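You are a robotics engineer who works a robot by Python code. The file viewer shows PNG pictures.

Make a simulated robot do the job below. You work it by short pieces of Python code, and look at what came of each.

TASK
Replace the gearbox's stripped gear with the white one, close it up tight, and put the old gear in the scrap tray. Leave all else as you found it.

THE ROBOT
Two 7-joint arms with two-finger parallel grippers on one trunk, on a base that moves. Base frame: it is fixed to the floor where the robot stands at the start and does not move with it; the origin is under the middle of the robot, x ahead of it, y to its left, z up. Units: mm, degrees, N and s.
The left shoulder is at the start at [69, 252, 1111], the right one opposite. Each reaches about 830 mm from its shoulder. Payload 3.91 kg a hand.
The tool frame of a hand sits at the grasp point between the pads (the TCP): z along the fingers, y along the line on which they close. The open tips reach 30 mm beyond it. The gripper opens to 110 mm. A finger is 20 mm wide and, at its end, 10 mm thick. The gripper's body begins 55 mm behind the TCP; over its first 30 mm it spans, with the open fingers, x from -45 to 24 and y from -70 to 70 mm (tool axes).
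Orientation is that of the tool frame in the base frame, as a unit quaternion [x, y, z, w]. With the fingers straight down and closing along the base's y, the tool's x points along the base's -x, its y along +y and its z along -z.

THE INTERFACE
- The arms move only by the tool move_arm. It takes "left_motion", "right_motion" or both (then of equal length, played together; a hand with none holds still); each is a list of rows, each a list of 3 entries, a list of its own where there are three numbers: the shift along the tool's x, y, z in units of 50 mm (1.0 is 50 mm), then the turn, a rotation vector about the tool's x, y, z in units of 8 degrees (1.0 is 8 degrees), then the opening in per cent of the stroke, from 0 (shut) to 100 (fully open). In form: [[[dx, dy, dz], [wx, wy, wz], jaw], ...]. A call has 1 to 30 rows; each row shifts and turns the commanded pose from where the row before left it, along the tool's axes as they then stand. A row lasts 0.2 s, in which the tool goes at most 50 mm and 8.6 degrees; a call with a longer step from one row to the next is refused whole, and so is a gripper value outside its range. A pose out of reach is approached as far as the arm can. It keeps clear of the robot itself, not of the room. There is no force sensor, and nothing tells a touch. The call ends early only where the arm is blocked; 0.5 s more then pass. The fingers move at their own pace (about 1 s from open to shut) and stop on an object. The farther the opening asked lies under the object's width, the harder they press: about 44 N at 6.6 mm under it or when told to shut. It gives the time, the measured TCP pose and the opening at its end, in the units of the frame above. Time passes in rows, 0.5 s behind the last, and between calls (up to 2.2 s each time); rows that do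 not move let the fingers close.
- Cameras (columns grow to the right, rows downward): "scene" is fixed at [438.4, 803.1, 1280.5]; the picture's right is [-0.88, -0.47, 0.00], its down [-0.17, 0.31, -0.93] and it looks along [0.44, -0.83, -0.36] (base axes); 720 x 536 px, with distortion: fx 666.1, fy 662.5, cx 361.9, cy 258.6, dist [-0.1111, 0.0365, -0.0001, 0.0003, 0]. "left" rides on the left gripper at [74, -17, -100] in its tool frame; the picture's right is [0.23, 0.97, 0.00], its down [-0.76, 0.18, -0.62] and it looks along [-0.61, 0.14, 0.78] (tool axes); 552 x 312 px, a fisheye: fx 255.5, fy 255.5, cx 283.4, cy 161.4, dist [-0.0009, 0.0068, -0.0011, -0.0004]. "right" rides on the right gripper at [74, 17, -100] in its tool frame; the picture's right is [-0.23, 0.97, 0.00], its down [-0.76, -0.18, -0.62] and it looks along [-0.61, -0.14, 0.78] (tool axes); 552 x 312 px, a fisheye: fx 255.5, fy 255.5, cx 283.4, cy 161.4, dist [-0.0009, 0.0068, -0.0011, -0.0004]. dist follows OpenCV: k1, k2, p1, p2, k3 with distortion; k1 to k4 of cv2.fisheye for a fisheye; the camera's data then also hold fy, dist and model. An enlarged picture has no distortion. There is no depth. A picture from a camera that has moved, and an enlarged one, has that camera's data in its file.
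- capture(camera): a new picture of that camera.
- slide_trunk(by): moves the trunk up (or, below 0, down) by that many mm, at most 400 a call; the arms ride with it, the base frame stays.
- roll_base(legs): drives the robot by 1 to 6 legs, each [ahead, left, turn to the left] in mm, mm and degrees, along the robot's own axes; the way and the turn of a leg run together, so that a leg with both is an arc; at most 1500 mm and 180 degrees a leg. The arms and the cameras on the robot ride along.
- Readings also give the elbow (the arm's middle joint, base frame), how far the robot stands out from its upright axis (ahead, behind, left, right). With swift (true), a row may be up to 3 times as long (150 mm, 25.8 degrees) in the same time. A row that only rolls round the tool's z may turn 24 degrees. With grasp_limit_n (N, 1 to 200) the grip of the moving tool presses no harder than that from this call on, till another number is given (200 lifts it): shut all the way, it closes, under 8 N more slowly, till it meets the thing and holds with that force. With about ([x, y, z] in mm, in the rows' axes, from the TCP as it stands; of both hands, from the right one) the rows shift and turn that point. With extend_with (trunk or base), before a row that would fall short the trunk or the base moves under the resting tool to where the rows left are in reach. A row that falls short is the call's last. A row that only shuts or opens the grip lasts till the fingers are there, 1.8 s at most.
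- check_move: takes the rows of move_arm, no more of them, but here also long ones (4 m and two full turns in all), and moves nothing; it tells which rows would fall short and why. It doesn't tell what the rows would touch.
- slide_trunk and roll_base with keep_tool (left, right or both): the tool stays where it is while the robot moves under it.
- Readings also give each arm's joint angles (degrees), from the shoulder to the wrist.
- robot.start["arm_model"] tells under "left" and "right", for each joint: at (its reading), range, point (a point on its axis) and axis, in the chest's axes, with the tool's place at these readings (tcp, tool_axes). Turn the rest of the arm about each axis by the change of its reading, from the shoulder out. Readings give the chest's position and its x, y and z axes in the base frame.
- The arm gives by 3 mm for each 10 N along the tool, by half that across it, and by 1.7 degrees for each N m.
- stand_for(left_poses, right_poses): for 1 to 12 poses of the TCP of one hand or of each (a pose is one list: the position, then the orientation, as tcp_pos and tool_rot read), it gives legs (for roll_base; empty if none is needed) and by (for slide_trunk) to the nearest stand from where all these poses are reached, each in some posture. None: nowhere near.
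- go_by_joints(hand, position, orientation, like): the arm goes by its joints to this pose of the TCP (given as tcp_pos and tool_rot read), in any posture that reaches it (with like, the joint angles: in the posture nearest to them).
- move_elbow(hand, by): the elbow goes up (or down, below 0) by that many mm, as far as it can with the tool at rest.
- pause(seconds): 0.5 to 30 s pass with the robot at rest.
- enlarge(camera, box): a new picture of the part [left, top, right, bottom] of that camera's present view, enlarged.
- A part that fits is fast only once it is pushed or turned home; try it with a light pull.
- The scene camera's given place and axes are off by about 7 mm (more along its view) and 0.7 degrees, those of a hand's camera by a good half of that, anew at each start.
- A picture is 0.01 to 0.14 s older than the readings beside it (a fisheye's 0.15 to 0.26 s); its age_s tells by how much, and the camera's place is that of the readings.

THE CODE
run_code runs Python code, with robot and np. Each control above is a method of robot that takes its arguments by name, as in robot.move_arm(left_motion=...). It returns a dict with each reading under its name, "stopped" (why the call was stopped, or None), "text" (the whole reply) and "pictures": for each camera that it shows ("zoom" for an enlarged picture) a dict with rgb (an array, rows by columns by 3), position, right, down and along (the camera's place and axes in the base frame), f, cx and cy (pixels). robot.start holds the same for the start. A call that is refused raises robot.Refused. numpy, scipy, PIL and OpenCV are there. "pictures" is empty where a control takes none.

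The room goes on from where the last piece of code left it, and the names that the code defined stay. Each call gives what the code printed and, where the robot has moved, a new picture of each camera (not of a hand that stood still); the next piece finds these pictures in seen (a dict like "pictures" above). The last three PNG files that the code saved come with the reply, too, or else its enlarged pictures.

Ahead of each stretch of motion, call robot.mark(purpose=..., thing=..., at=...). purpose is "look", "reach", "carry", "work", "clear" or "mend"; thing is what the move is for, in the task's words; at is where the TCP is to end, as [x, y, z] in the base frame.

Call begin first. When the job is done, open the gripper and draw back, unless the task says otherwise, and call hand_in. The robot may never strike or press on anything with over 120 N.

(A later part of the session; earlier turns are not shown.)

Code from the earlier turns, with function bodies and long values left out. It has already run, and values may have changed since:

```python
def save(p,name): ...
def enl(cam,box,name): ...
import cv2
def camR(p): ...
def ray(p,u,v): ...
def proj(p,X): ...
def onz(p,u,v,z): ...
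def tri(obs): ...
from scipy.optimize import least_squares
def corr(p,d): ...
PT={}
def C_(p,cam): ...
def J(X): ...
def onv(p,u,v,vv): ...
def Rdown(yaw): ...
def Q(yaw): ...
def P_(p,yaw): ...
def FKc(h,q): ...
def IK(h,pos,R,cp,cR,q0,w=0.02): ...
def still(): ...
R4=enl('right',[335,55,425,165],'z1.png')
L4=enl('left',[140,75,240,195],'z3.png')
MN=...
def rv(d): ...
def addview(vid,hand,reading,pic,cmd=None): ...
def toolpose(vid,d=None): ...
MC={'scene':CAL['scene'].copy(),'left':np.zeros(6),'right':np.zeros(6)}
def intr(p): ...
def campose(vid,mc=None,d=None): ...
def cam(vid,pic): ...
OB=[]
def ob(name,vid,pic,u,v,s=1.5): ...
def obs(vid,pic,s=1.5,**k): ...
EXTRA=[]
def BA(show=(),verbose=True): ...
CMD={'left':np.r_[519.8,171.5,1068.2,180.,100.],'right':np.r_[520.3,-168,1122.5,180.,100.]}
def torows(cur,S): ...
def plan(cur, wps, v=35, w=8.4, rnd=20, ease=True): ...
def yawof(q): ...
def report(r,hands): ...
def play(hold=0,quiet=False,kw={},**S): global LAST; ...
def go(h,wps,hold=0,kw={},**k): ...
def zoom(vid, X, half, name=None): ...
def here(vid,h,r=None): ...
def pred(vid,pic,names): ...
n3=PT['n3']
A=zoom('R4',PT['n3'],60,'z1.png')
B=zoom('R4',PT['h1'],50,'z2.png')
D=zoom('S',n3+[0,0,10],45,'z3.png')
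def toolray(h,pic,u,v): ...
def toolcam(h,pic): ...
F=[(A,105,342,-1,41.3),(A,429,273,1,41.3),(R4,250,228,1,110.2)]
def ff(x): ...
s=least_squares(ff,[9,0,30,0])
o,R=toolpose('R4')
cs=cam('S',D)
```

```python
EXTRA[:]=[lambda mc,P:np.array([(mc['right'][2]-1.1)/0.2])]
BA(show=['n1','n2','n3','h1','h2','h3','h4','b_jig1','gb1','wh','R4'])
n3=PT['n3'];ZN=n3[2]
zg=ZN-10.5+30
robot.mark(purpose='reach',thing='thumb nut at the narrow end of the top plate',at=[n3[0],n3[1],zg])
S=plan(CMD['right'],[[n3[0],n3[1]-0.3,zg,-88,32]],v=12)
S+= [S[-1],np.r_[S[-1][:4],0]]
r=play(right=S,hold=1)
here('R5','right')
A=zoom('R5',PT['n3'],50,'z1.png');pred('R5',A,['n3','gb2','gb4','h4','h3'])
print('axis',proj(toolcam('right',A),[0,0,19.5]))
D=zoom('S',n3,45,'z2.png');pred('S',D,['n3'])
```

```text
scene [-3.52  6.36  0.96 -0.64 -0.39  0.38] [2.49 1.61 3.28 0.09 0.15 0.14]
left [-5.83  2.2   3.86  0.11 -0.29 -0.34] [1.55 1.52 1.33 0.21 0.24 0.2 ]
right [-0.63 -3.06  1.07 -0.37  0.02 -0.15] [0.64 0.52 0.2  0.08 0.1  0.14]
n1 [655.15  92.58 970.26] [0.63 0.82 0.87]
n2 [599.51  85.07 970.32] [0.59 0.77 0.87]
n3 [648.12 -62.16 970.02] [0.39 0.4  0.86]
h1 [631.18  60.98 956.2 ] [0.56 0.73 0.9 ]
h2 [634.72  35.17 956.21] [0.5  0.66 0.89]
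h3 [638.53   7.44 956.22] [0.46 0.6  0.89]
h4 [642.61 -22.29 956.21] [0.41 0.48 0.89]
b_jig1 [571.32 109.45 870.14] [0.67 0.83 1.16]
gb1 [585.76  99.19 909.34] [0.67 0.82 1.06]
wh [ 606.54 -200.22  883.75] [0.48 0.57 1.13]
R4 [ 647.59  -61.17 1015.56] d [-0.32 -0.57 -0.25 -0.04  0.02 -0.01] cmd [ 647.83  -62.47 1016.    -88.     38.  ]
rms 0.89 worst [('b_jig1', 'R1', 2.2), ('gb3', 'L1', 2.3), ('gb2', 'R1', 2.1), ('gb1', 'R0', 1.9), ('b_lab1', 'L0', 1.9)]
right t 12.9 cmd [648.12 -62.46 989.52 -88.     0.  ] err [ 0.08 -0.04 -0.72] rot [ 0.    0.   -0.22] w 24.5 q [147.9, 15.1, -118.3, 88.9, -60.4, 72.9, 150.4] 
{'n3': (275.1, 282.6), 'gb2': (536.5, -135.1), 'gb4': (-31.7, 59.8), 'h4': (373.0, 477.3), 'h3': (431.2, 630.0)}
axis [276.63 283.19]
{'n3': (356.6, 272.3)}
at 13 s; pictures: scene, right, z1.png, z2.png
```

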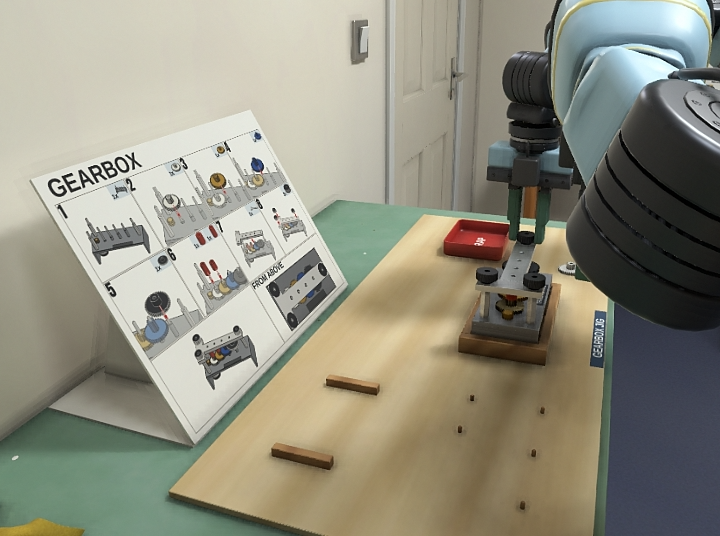

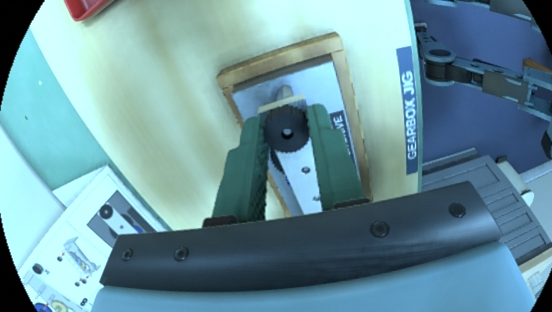

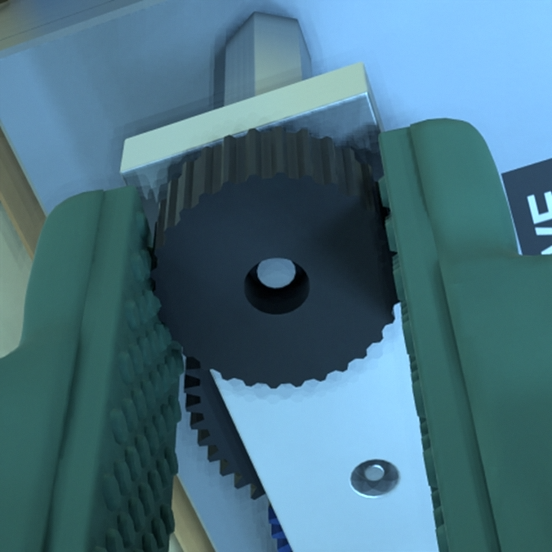

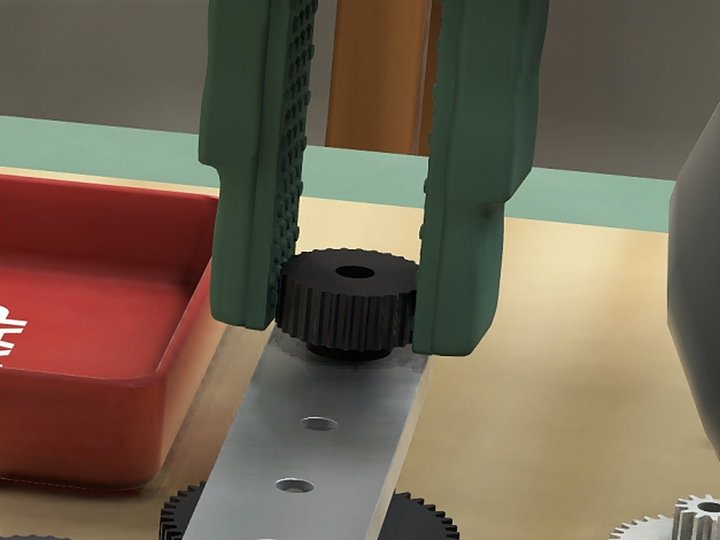

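```python
def rollS(cur,total,step=23.9,first=(5,14),last=(12,)):
    sg=np.sign(total);rem=abs(total)-sum(first)-sum(last)
    if rem<=0:
        n=int(np.ceil(abs(total)/8));st=[abs(total)/n]*n
    else:
        n=int(np.ceil(rem/step));st=list(first)+[rem/n]*n+list(last)
    out=[];c=cur.copy()
    for a in st: c=c.copy();c[3]+=sg*a;out.append(c)
    return out
robot.mark(purpose='work',thing='thumb nut at the narrow end of the top plate',at=[float(v) for v in CMD['right'][:3]])
D0=D
r=play(right=rollS(CMD['right'],312),hold=1)
here('R6','right')
A=zoom('R6',PT['n3'],50,'z1.png');pred('R6',A,['n3','gb2','gb4','h4','h3'])
print('axis',proj(toolcam('right',A),[0,0,19.5]))
D=zoom('S',n3,45,'z2.png');pred('S',D,['n3'])
```

```text
right t 16.4 cmd [648.12 -62.46 989.52 224.     0.  ] err [-0.62  0.56  1.38] rot [0.11 0.04 0.05] w 24.5 q [128.4, 20.0, -90.9, 88.8, -81.1, 92.5, -155.0] 
{'n3': (274.6, 285.3), 'gb2': (311.4, -275.4), 'gb4': (95.2, 254.0), 'h4': (581.4, 335.9), 'h3': (787.4, 413.6)}
axis [282.4  294.37]
{'n3': (356.6, 272.3)}
at 16 s; pictures: scene, right, z1.png, z2.png
```

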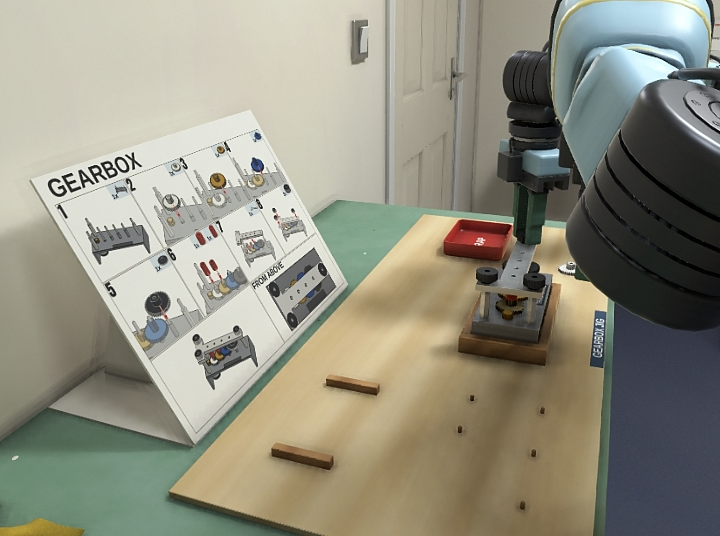

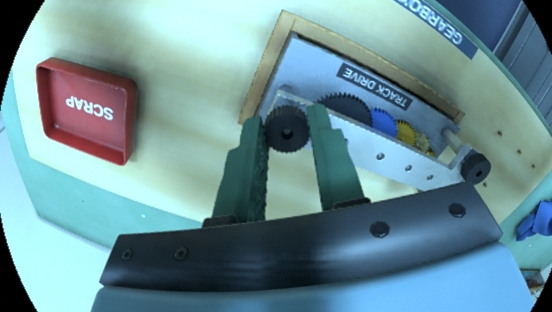

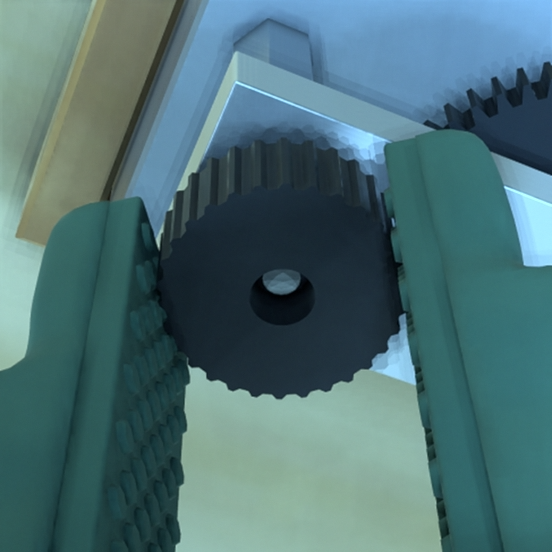

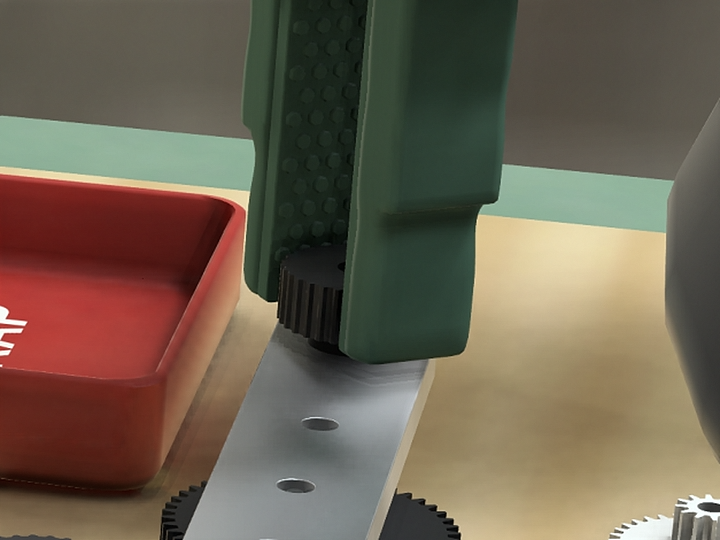

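```python
def shift(a,b,box,m=40):
    ga=cv2.cvtColor(np.asarray(a['rgb']).astype(np.uint8),cv2.COLOR_RGB2GRAY).astype(np.float32);gb=cv2.cvtColor(np.asarray(b['rgb']).astype(np.uint8),cv2.COLOR_RGB2GRAY).astype(np.float32)
    l,t,r_,bt=box;T=ga[t:bt,l:r_];l2,t2=max(l-m,0),max(t-m,0);I=gb[t2:bt+m,l2:r_+m]
    M=cv2.matchTemplate(I,T,cv2.TM_CCOEFF_NORMED);_,mx,_,(x,y)=cv2.minMaxLoc(M)
    def sub(a,b,c): d=a-2*b+c; return 0 if d==0 else 0.5*(a-c)/d
    dx=sub(*M[y,x-1:x+2]) if 0<x<M.shape[1]-1 else 0;dy=sub(*M[y-1:y+2,x]) if 0<y<M.shape[0]-1 else 0
    return np.array([x+dx+l2-l,y+dy+t2-t]),round(mx,2)
def setS(c,**k):
    c=c.copy()
    for n,v in k.items(): c['x y z yaw jaw'.split().index(n)]=v
    return c
def stroke(h,y0,y1,zgrip,zturn,op=29,hold=2):
    c=CMD[h];S=[setS(c,jaw=op)]
    S.append(setS(S[-1],z=zgrip,yaw=c[3]+np.sign(y0-c[3])*6))
    S+=rollS(S[-1],y0-S[-1][3],first=(16,),last=(12,))
    S.append(setS(S[-1],jaw=0))
    S.append(setS(S[-1],z=zturn,yaw=y0+np.sign(y1-y0)*6))
    S+=rollS(S[-1],y1-S[-1][3],first=(16,),last=(12,))
    k=[i for i,s in enumerate(S) if s[4]==0][0]
    play(quiet=True,**{h:S[:k+1]})
    return play(hold=hold,**{h:S[k+1:]})
D1=D;A1=A
stroke('right',-88,224,zg+1.0,zg+1.0+2.5)
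A=zoom('R6',PT['n3'],50,'z1.png')
D=zoom('S',n3,45,'z2.png')
print('nut',shift(D1,D,(280,245,336,345)),'finger',shift(D1,D,(345,190,520,370)),'plate',shift(D1,D,(260,405,370,500)))
cs=cam('S',D);print('px/mm',proj(cs,n3+[0,0,1])-proj(cs,n3))
```

```text
right t 24.3 cmd [648.12 -62.46 993.02 224.     0.  ] err [-1.52  0.06 -0.52] rot [-0.11 -0.04  0.05] w 24.5 q [129.2, 19.9, -91.4, 88.8, -80.6, 92.3, -155.1] 
nut (array([ 3.44, -3.62], dtype=float32), 0.93) finger (array([ 0.26, -8.91], dtype=float32), 0.99) plate (array([1.75, 0.94], dtype=float32), 0.97)
px/mm [ 0.47 -5.39]
at 24 s; pictures: scene, z1.png, z2.png
```

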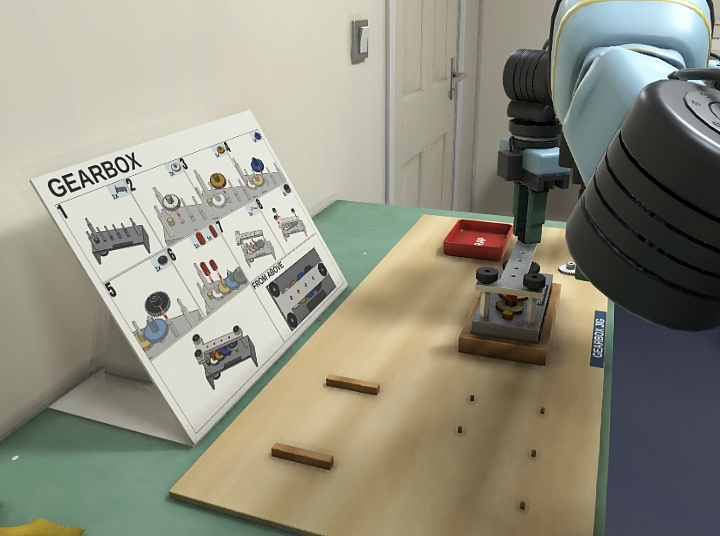

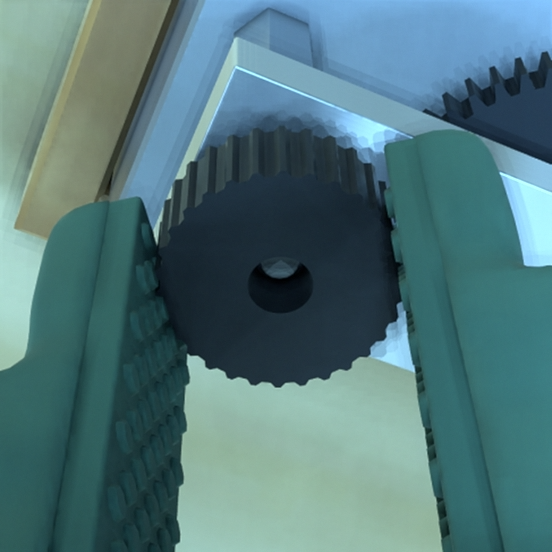

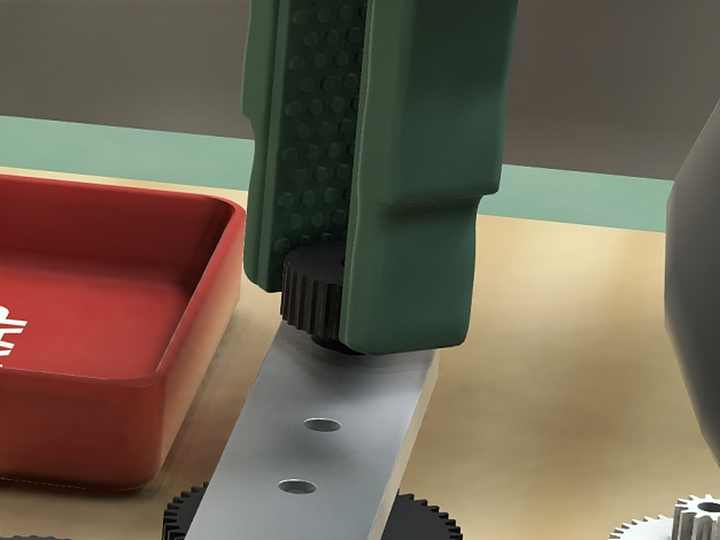

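```python
CMD_x=CMD['right'].copy()
def stroke(h,y0,y1,zgrip,zturn,xy=None,op=29,hold=2,peek=None):
    c=CMD[h];S=[setS(c,jaw=op)]
    s=setS(S[-1],z=zgrip,yaw=c[3]+np.sign(y0-c[3])*6)
    if xy is not None: s[:2]=xy
    S.append(s)
    S+=rollS(S[-1],y0-S[-1][3],first=(16,),last=(12,))
    S.append(setS(S[-1],jaw=0))
    play(quiet=True,**{h:S})
    if peek: peek()
    S=[setS(S[-1],z=zturn,yaw=y0+np.sign(y1-y0)*6)]
    S+=rollS(S[-1],y1-S[-1][3],first=(16,),last=(12,))
    return play(hold=hold,**{h:S})
PK={}
def peek():
    PK['A']=zoom('R5',PT['n3'],50,'z1.png');PK['D']=zoom('S',n3,45,'z2.png')
    print('at grip: nut',shift(D0,PK['D'],(320,255,390,290)),'finger',shift(D0,PK['D'],(420,190,520,365)),'plate',shift(D0,PK['D'],(260,405,370,500)))
D2=D
stroke('right',-88,224,zg+1.8,zg+1.8+2.2,xy=(647.6,-62.5),peek=peek)
D=zoom('S',n3,45,'z3.png')
print('nut',shift(D1,D,(280,245,336,345)),'finger',shift(D1,D,(345,190,520,370)),'plate',shift(D1,D,(260,405,370,500)))
```

```text
at grip: nut (array([ 5.55, -8.08], dtype=float32), 0.99) finger (array([ 5.15, -6.72], dtype=float32), 0.99) plate (array([2.9 , 1.05], dtype=float32), 0.99)
right t 32.2 cmd [647.6  -62.5  993.52 224.     0.  ] err [ 0.6   0.4  -1.32] rot [ 0.04 -0.11  0.41] w 24.5 q [128.6, 20.2, -90.4, 89.2, -81.2, 92.9, -155.1] 
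nut (array([  5.03, -10.39], dtype=float32), 0.93) finger (array([ 2.84, -9.93], dtype=float32), 0.99) plate (array([ 2.73, -0.87], dtype=float32), 0.97)
at 32 s; pictures: scene, z1.png, z2.png, z3.png
```

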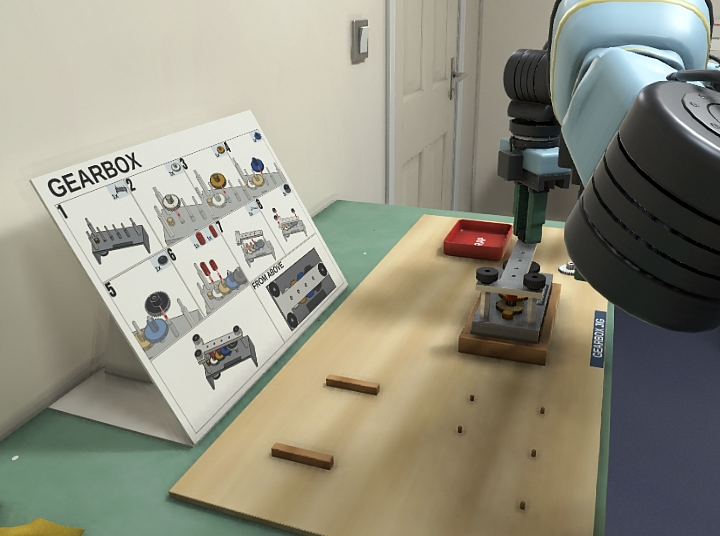

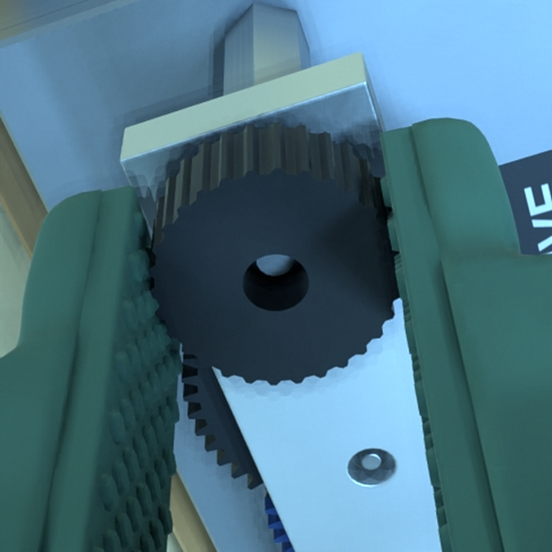

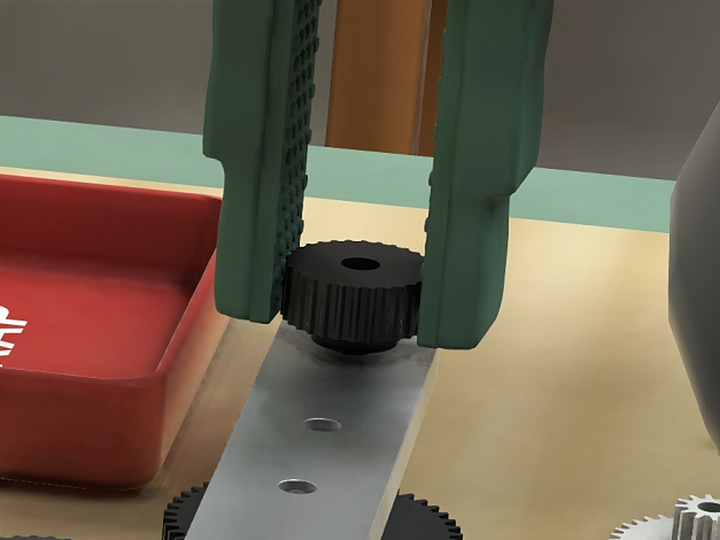

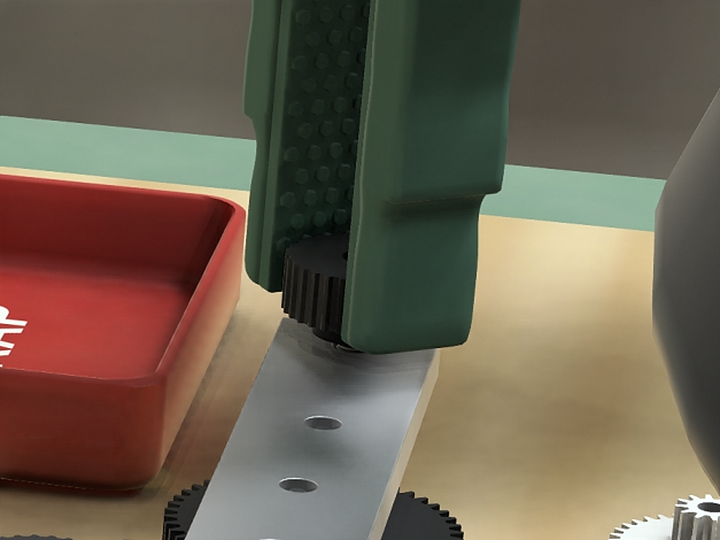

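```python
NS=3
def peek():
    PK['D']=zoom('S',n3,45,'z2.png')
    a=shift(D0,PK['D'],(320,255,390,290),60);b=shift(D0,PK['D'],(260,405,370,500))
    PK['rise']=-(a[0][1]-b[0][1])/5.39
    print(' at grip: rise',round(PK['rise'],2),'exp',round(NS*0.867,2),a,b)
def cyc(k):
    global NS,D
    for i in range(k):
        z0=zg+NS*0.867
        stroke('right',-88,224,z0,z0+0.867+1.1,xy=(647.4,-62.5),peek=peek); NS+=1
        D=zoom('S',n3,45,'z3.png')
        a=shift(D1,D,(280,245,336,345),60);f=shift(D1,D,(345,190,520,370),60);b=shift(D1,D,(260,405,370,500))
        ex=(NS-1)*0.867;nu=-(a[0][1]-b[0][1])/5.39;fi=-(f[0][1]-b[0][1])/5.39
        print(NS,'end: exp',round(ex,2),'nut',round(nu,2),a[1],'finger',round(fi,2),'plate',b[0])
        if fi-ex>0.6 or PK['rise']<(NS-1)*0.867-0.4: break
cyc(2)
A=zoom('R6',PT['n3'],50,'z1.png')
```

```text
at grip: rise 2.55 exp 2.6 (array([  5.7 , -13.31], dtype=float32), 0.98) (array([3.36, 0.44], dtype=float32), 0.96)
right t 40.1 cmd [647.4  -62.5  994.08 224.     0.  ] err [ 0.7  -0.2  -1.48] rot [0.   0.   0.05] w 24.2 q [128.1, 20.0, -90.3, 88.8, -81.4, 93.0, -155.0] 
4 end: exp 2.6 nut 2.62 0.89 finger 2.94 plate [1.27 0.49]
 at grip: rise 3.45 exp 3.47 (array([  5.94, -17.78], dtype=float32), 0.99) (array([3.04, 0.82], dtype=float32), 0.96)
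right t 48.0 cmd [647.4  -62.5  994.95 224.     0.  ] err [-0.5   0.3   0.25] rot [-0.09  0.21  0.05] w 24.4 q [127.9, 19.9, -90.1, 88.6, -81.4, 93.3, -155.1] 
5 end: exp 3.47 nut 4.13 0.86 finger 5.04 plate [1.95 0.94]
at 48 s; pictures: scene, z2.png, z3.png, z1.png
```

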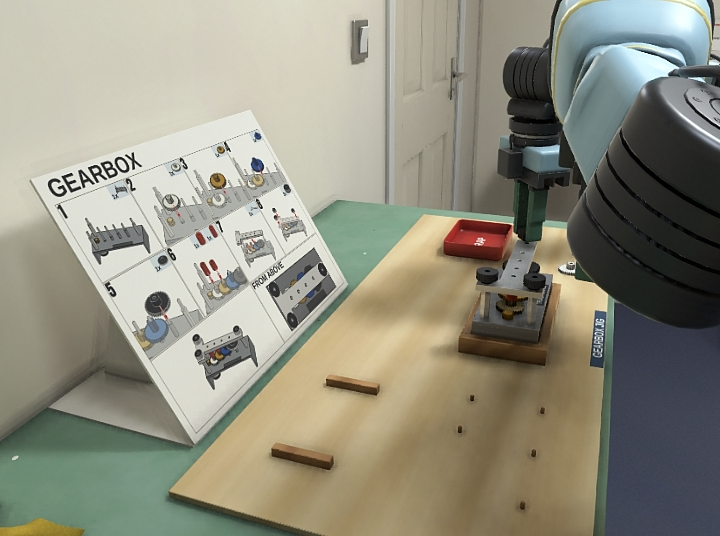

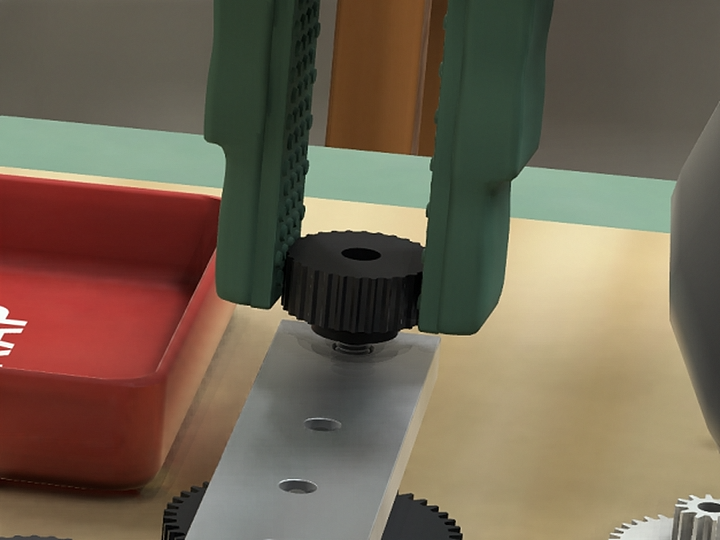

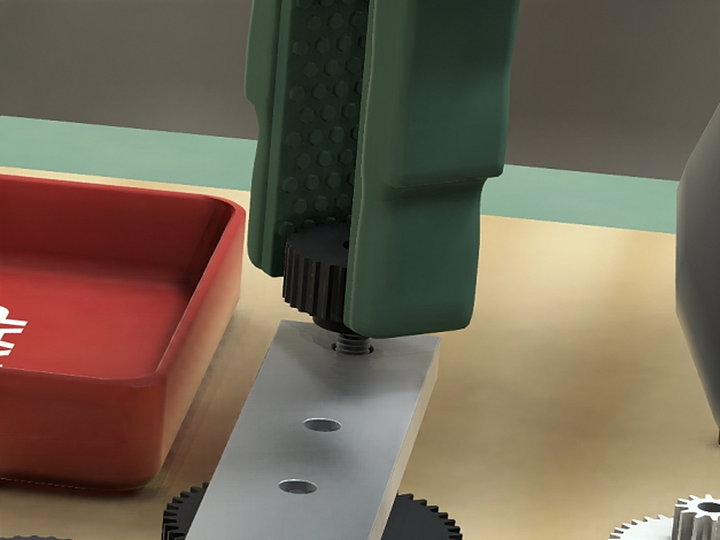

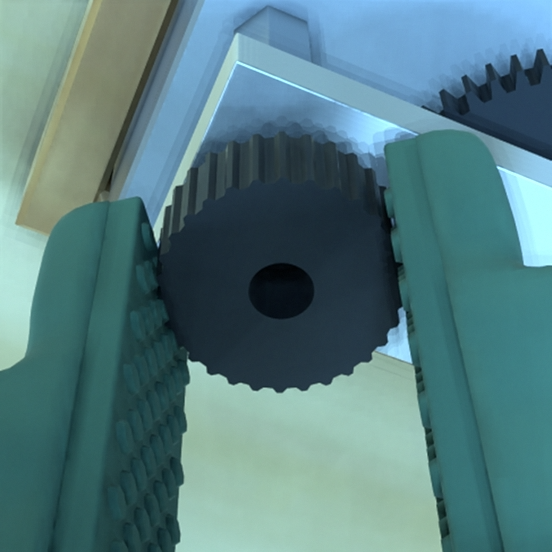

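```python
robot.mark(purpose='carry',thing='thumb nut, to the spare peg on the right',at=[float(PT['pF'][0]),float(PT['pF'][1]),904])
c=CMD['right'];N3FREE=c.copy()
r=play(right=[setS(c,z=c[2]+1.5),setS(c,z=c[2]+3.5)])
D=zoom('S',n3,45,'z3.png')
print(shift(D1,D,(345,190,520,370),60),shift(D1,D,(260,405,370,500)));print(PT['pF'])
```

```text
right t 48.7 cmd [647.4  -62.5  998.45 224.     0.  ] err [0.   0.1  1.15] rot [-0.15  0.06 -0.06] w 24.4 q [128.2, 19.9, -89.9, 88.5, -81.2, 93.7, -155.0] 
(array([  5.88, -43.14], dtype=float32), 0.95) (array([1.99, 0.92], dtype=float32), 0.89)
[ 616.76 -274.41  873.16]
at 49 s; pictures: scene, right, z3.png
```

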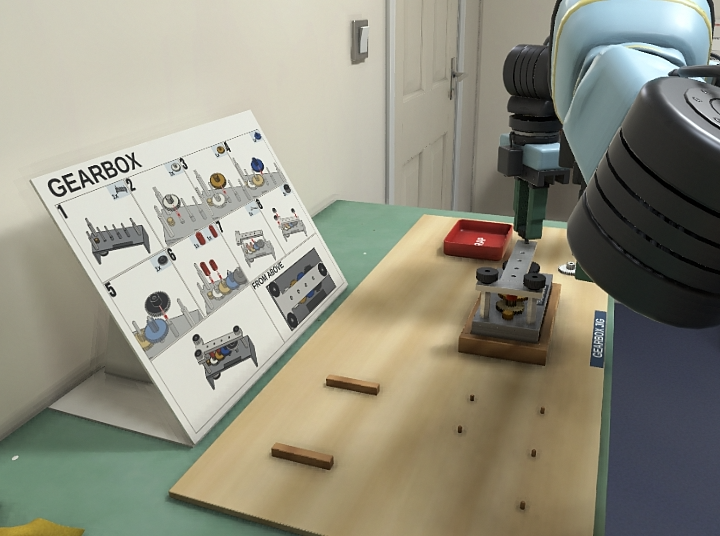

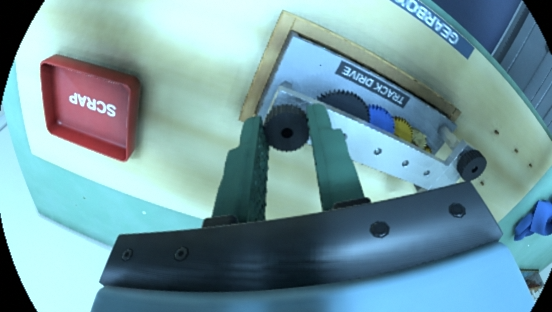

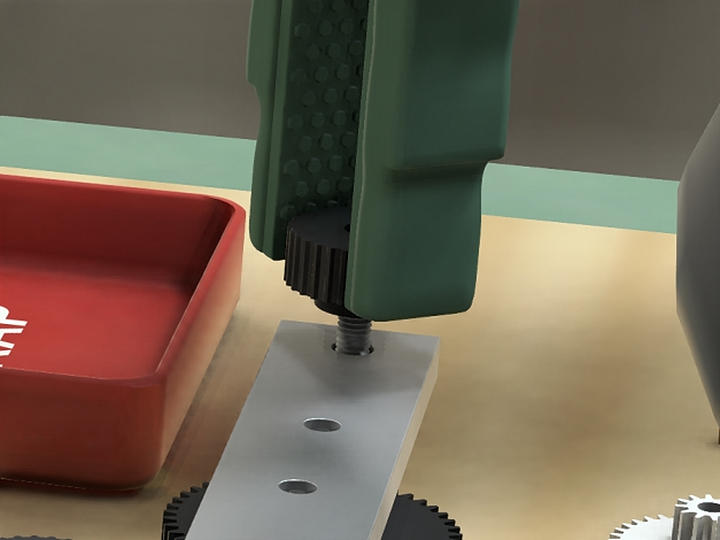

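```python
c=CMD['right'];pf=PT['pF']
r=go('right',[[c[0],c[1],1025,224,0,12,14],[pf[0],pf[1],1000,190,0,40,50],[pf[0],pf[1],926,190,0,22]],hold=2)
here('R7','right')
A=zoom('R7',pf+[0,0,15],55,'z1.png');pred('R7',A,['pF','wh'])
print('axis',proj(toolcam('right',A),[0,0,19.5]))
B=zoom('R7',PT['wh'],50,'z2.png');pred('R7',B,['pF','wh'])
D=zoom('S',pf+[0,0,12],40,'z3.png');pred('S',D,['pF','wh'])
```

```text
right t 51.6 cmd [ 616.76 -274.41  926.    190.      0.  ] err [-0.06  0.41 -0.4 ] rot [0.09 0.24 0.1 ] w 24.4 q [123.2, 54.1, -94.8, 107.8, -87.7, 88.0, -136.6] 
{'pF': (275.3, 236.8), 'wh': (867.4, 170.5)}
axis [286.47 365.68]
{'pF': (-255.7, 367.3), 'wh': (229.0, 313.1)}
{'pF': (352.2, 327.7), 'wh': (331.4, 414.2)}
at 52 s; pictures: scene, right, z1.png, z2.png, z3.png
```

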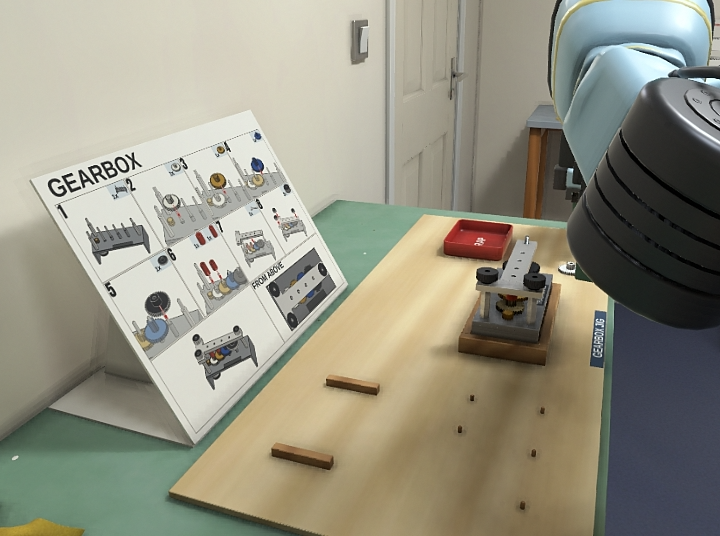

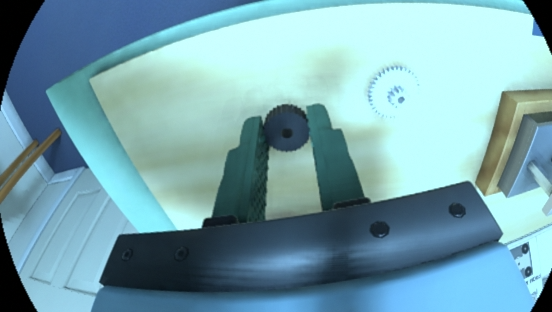

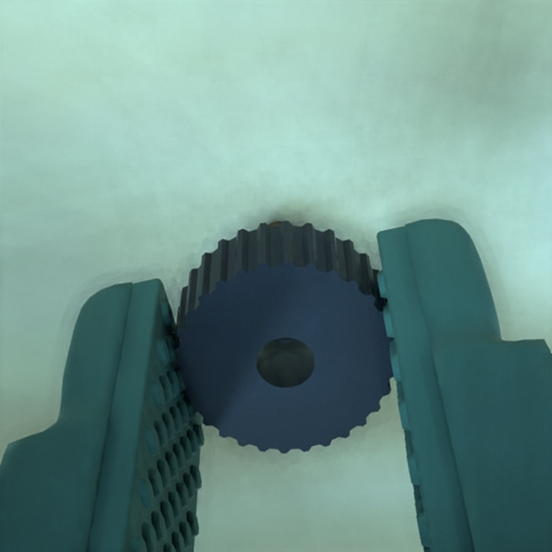

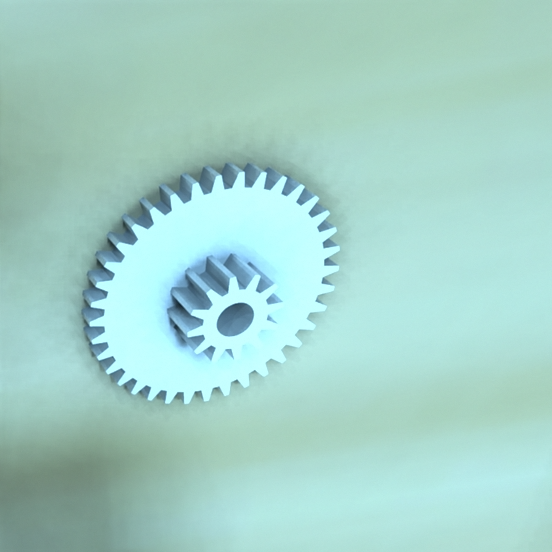

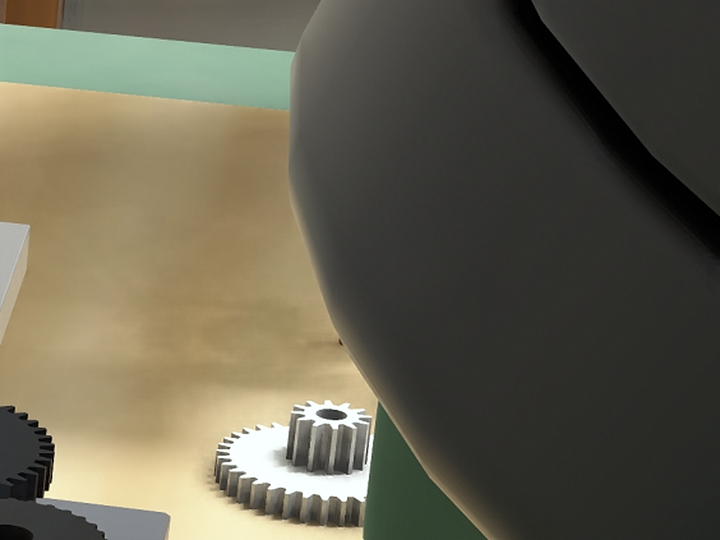

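```python
obs('R7',B,wh=(235.5,319.5))
BA(show=['wh','pF','R7'])
tp,tR=toolpose('R7');print('tool-cmd',tp-CMD['right'][:3],'peg-tool',PT['pF']-tp)
print(proj(cam('R7',A),PT['pF']+[0,0,-3]+tR@[2.5,0,0]))
```

```text
scene [-2.28  6.3   2.03 -0.63 -0.45  0.34] [2.28 1.56 3.04 0.09 0.14 0.14]
left [-5.89  1.99  3.74  0.14 -0.3  -0.37] [1.55 1.5  1.33 0.21 0.24 0.2 ]
right [-0.59 -3.21  1.07 -0.37 -0.02 -0.21] [0.56 0.51 0.2  0.08 0.1  0.13]
wh [ 606.77 -199.85  884.5 ] [0.4  0.43 0.88]
pF [ 617.04 -274.01  873.82] [0.54 0.63 0.94]
R7 [ 616.39 -273.87  926.04] d [-0.33 -0.26 -0.28 -0.01  0.    0.01] cmd [ 616.76 -274.41  926.    190.      0.  ]
rms 0.91 worst [('b_jig1', 'R1', 2.1), ('gb2', 'R1', 2.3), ('gb3', 'L1', 2.2), ('b_lab4', 'R2', 1.5), ('gb1', 'R0', 1.9)]
tool-cmd [-0.37  0.54  0.04] peg-tool [  0.65  -0.14 -52.23]
[276.51 217.  ]
at 52 s; pictures: none, as the robot has not moved
```

```python
c=CMD['right']
r=go('right',[[617.3,-274.4,915,190,0,9,3],[617.3,-274.4,904.0,190,0,5]],hold=1)
here('R8','right')
A=zoom('R8',pf+[0,0,8],50,'z1.png')
print('axis',proj(toolcam('right',A),[0,0,19.5]))
B=zoom('R8',PT['wh'],50,'z2.png');pred('R8',B,['wh'])
```

```text
right t 52.9 cmd [ 617.3 -274.4  904.   190.     0. ] err [ 0.4 -1.  -0.8] rot [0.09 0.24 0.1 ] w 24.4 q [120.8, 53.9, -95.5, 107.4, -89.8, 85.9, -136.8] 
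axis [271.36 310.2 ]
{'wh': (225.5, 306.9)}
at 53 s; pictures: scene, right, z1.png, z2.png
```

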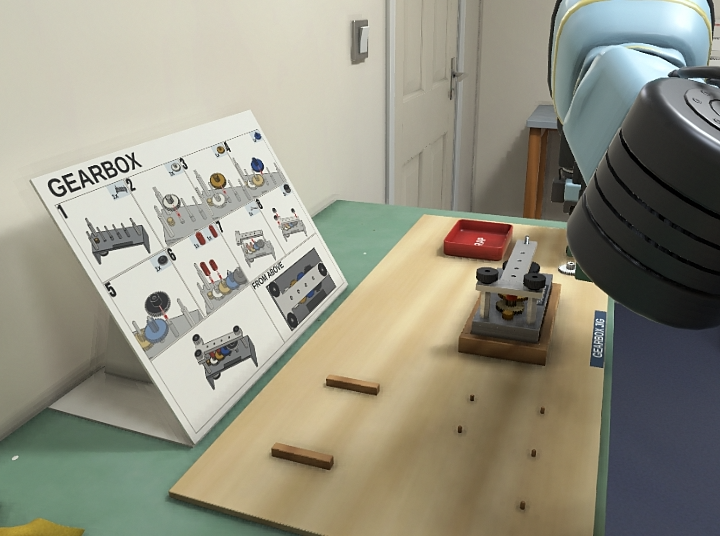

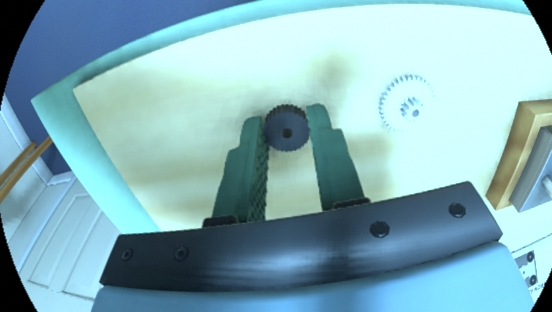

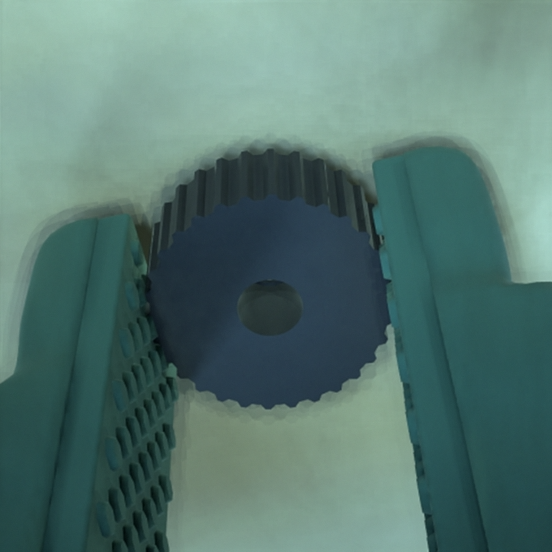

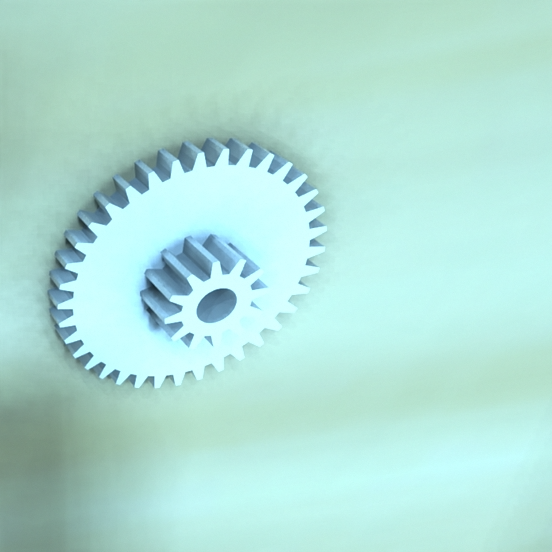

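```python
obs('R8',B,wh=(216.5,305.5))
NUT3PARK=CMD['right'].copy()
c=CMD['right']
robot.mark(purpose='clear',thing='thumb nut on the spare peg',at=[600,-255,1030])
S=[setS(c,jaw=34)];S+=plan(S[0],[[c[0],c[1],945,190,34,20,15],[600,-255,1030,98,34]])
play(right=S)
n2=PT['n2'];n1=PT['n1']
robot.mark(purpose='reach',thing='near thumb nut on the top plate',at=[float(n2[0]),float(n2[1]),990])
r=go('left',[[570,115,1052,100,70]],hold=2)
here('L2','left')
A=zoom('L2',(n1+n2)/2+[0,-10,-10],62,'z1.png');pred('L2',A,['n1','n2','h1','h2','h3','h4','gb1','gb3'])
B=zoom('L2',PT['b_lab1'],60,'z2.png');pred('L2',B,['b_lab1','b_lab2','b_lab3','b_lab4','b_jig1','gb1','n2'])
```

```text
right t 56.5 cmd [ 600. -255. 1030.   98.   34.] err [-0.2  1.2  0.4] rot [0.24 0.1  0.03] w 37.2 q [135.5, 51.9, -91.9, 108.7, -76.6, 97.1, -40.5] 
left t 59.6 cmd [ 570.  115. 1052.  100.   70.] err [-0.9  0.5  0.1] rot [-0.01  0.16  0.3 ] w 76.9 q [130.5, 32.2, -80.3, 108.7, 104.6, -101.6, -0.9] 
{'n1': (411.4, 308.2), 'n2': (156.5, 243.8), 'h1': (229.6, 340.6), 'h2': (191.2, 421.7), 'h3': (154.9, 498.4), 'h4': (120.6, 570.7), 'gb1': (117.0, 37.9), 'gb3': (423.2, 126.8)}
{'b_lab1': (307.0, 319.7), 'b_lab2': (254.3, 305.3), 'b_lab3': (246.9, 713.0), 'b_lab4': (207.8, 704.5), 'b_jig1': (483.4, 314.8), 'gb1': (515.6, 414.0), 'n2': (549.2, 589.1)}
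at 60 s; pictures: scene, right, left, z1.png, z2.png
```

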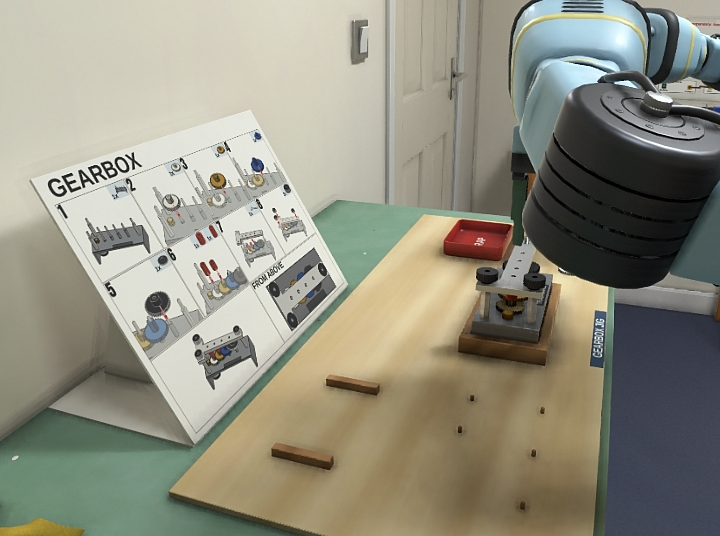

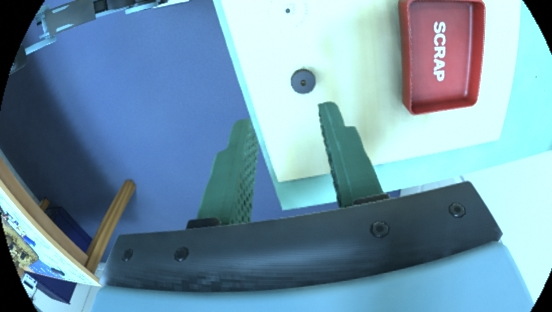

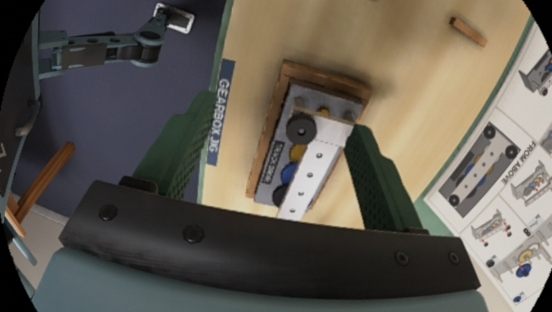

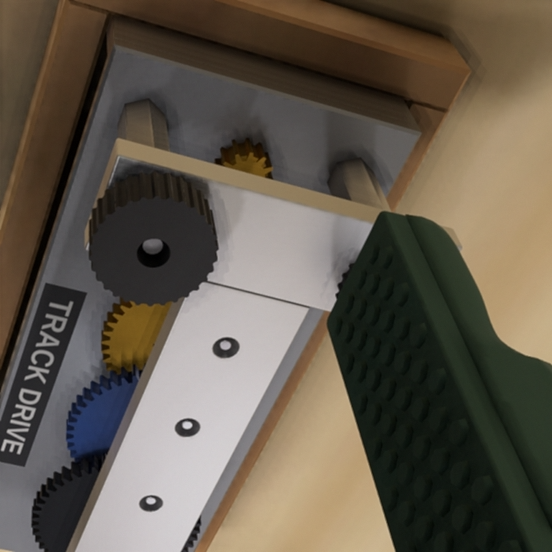

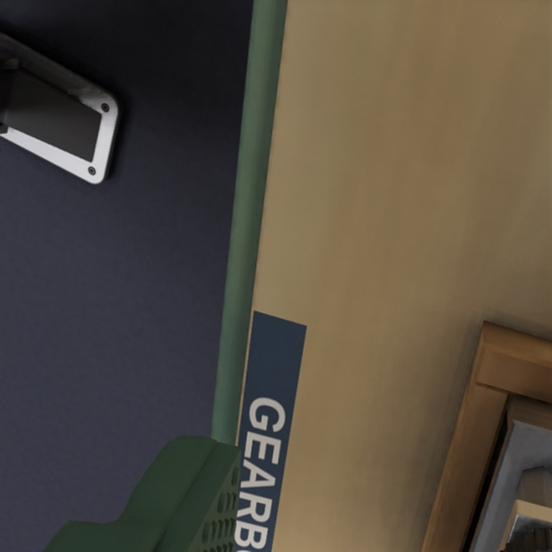

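```python
obs('L2',A,n2b=(153,252),h1b=(225.5,347.5),h2b=(187.5,427.5),h3b=(151,503),gb1b=(114,44,2),gb3b=(422,132,2))
obs('L2',B,b_lab1=(307,325),b_lab2=(254,310),b_jig1=(484,320))
FO=[('left',intr(A),381,211,1,76.9),('left',intr(B),240,446,-1,76.9),('left',intr(L4),286,85,-1,109.9)]+[('right',intr(p),u,v,s,w) for p,u,v,s,w in F]
FP=np.array([9.0,1.3,29.8])
def fres(mc,P):
    r=[]
    for h,q,u,v,s,w in FO:
        R=rv(mc[h][3:])@MN[h][1];c=(np.array([FP[0],s*(w/2+FP[1]),FP[2]])-MN[h][0]-mc[h][:3])@R
        r+=[(c[0]/c[2]*q['f']+q['cx']-u)/2.5,(c[1]/c[2]*q['f']+q['cy']-v)/2.5]
    return np.array(r)
EXTRA.append(fres)
Sb=zoom('S',(n1+n2)/2+[0,0,-20],50,'z3.png')
r=go('left',[[594,92,1032,20,50]],hold=2)
here('L3','left')
A=zoom('L3',(n1+n2)/2+[0,-10,-10],70,'z1.png');pred('L3',A,['n1','n2','h1','h2','h3','h4','gb1','gb3','b_jig1'])
B=zoom('L3',(PT['pA']+PT['pE'])/2,60,'z2.png');pred('L3',B,['pA','pB','pD','pE'])
```

```text
left t 62.5 cmd [ 594.   92. 1032.   20.   50.] err [-0.1  1.3  0.1] rot [0.23 0.04 0.04] w 54.9 q [125.7, 27.4, -80.4, 102.9, 99.3, -101.3, -83.0] 
{'n1': (296.4, 134.7), 'n2': (144.9, 409.6), 'h1': (316.8, 326.3), 'h2': (411.6, 376.9), 'h3': (505.4, 427.1), 'h4': (597.8, 476.5), 'gb1': (66.5, 330.9), 'gb3': (215.3, 5.6), 'b_jig1': (20.8, 309.9)}
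{'pA': (390.5, 275.2), 'pB': (136.7, 155.4), 'pD': (428.6, -1.2), 'pE': (184.0, -144.4)}
at 63 s; pictures: scene, left, z3.png, z1.png, z2.png
```

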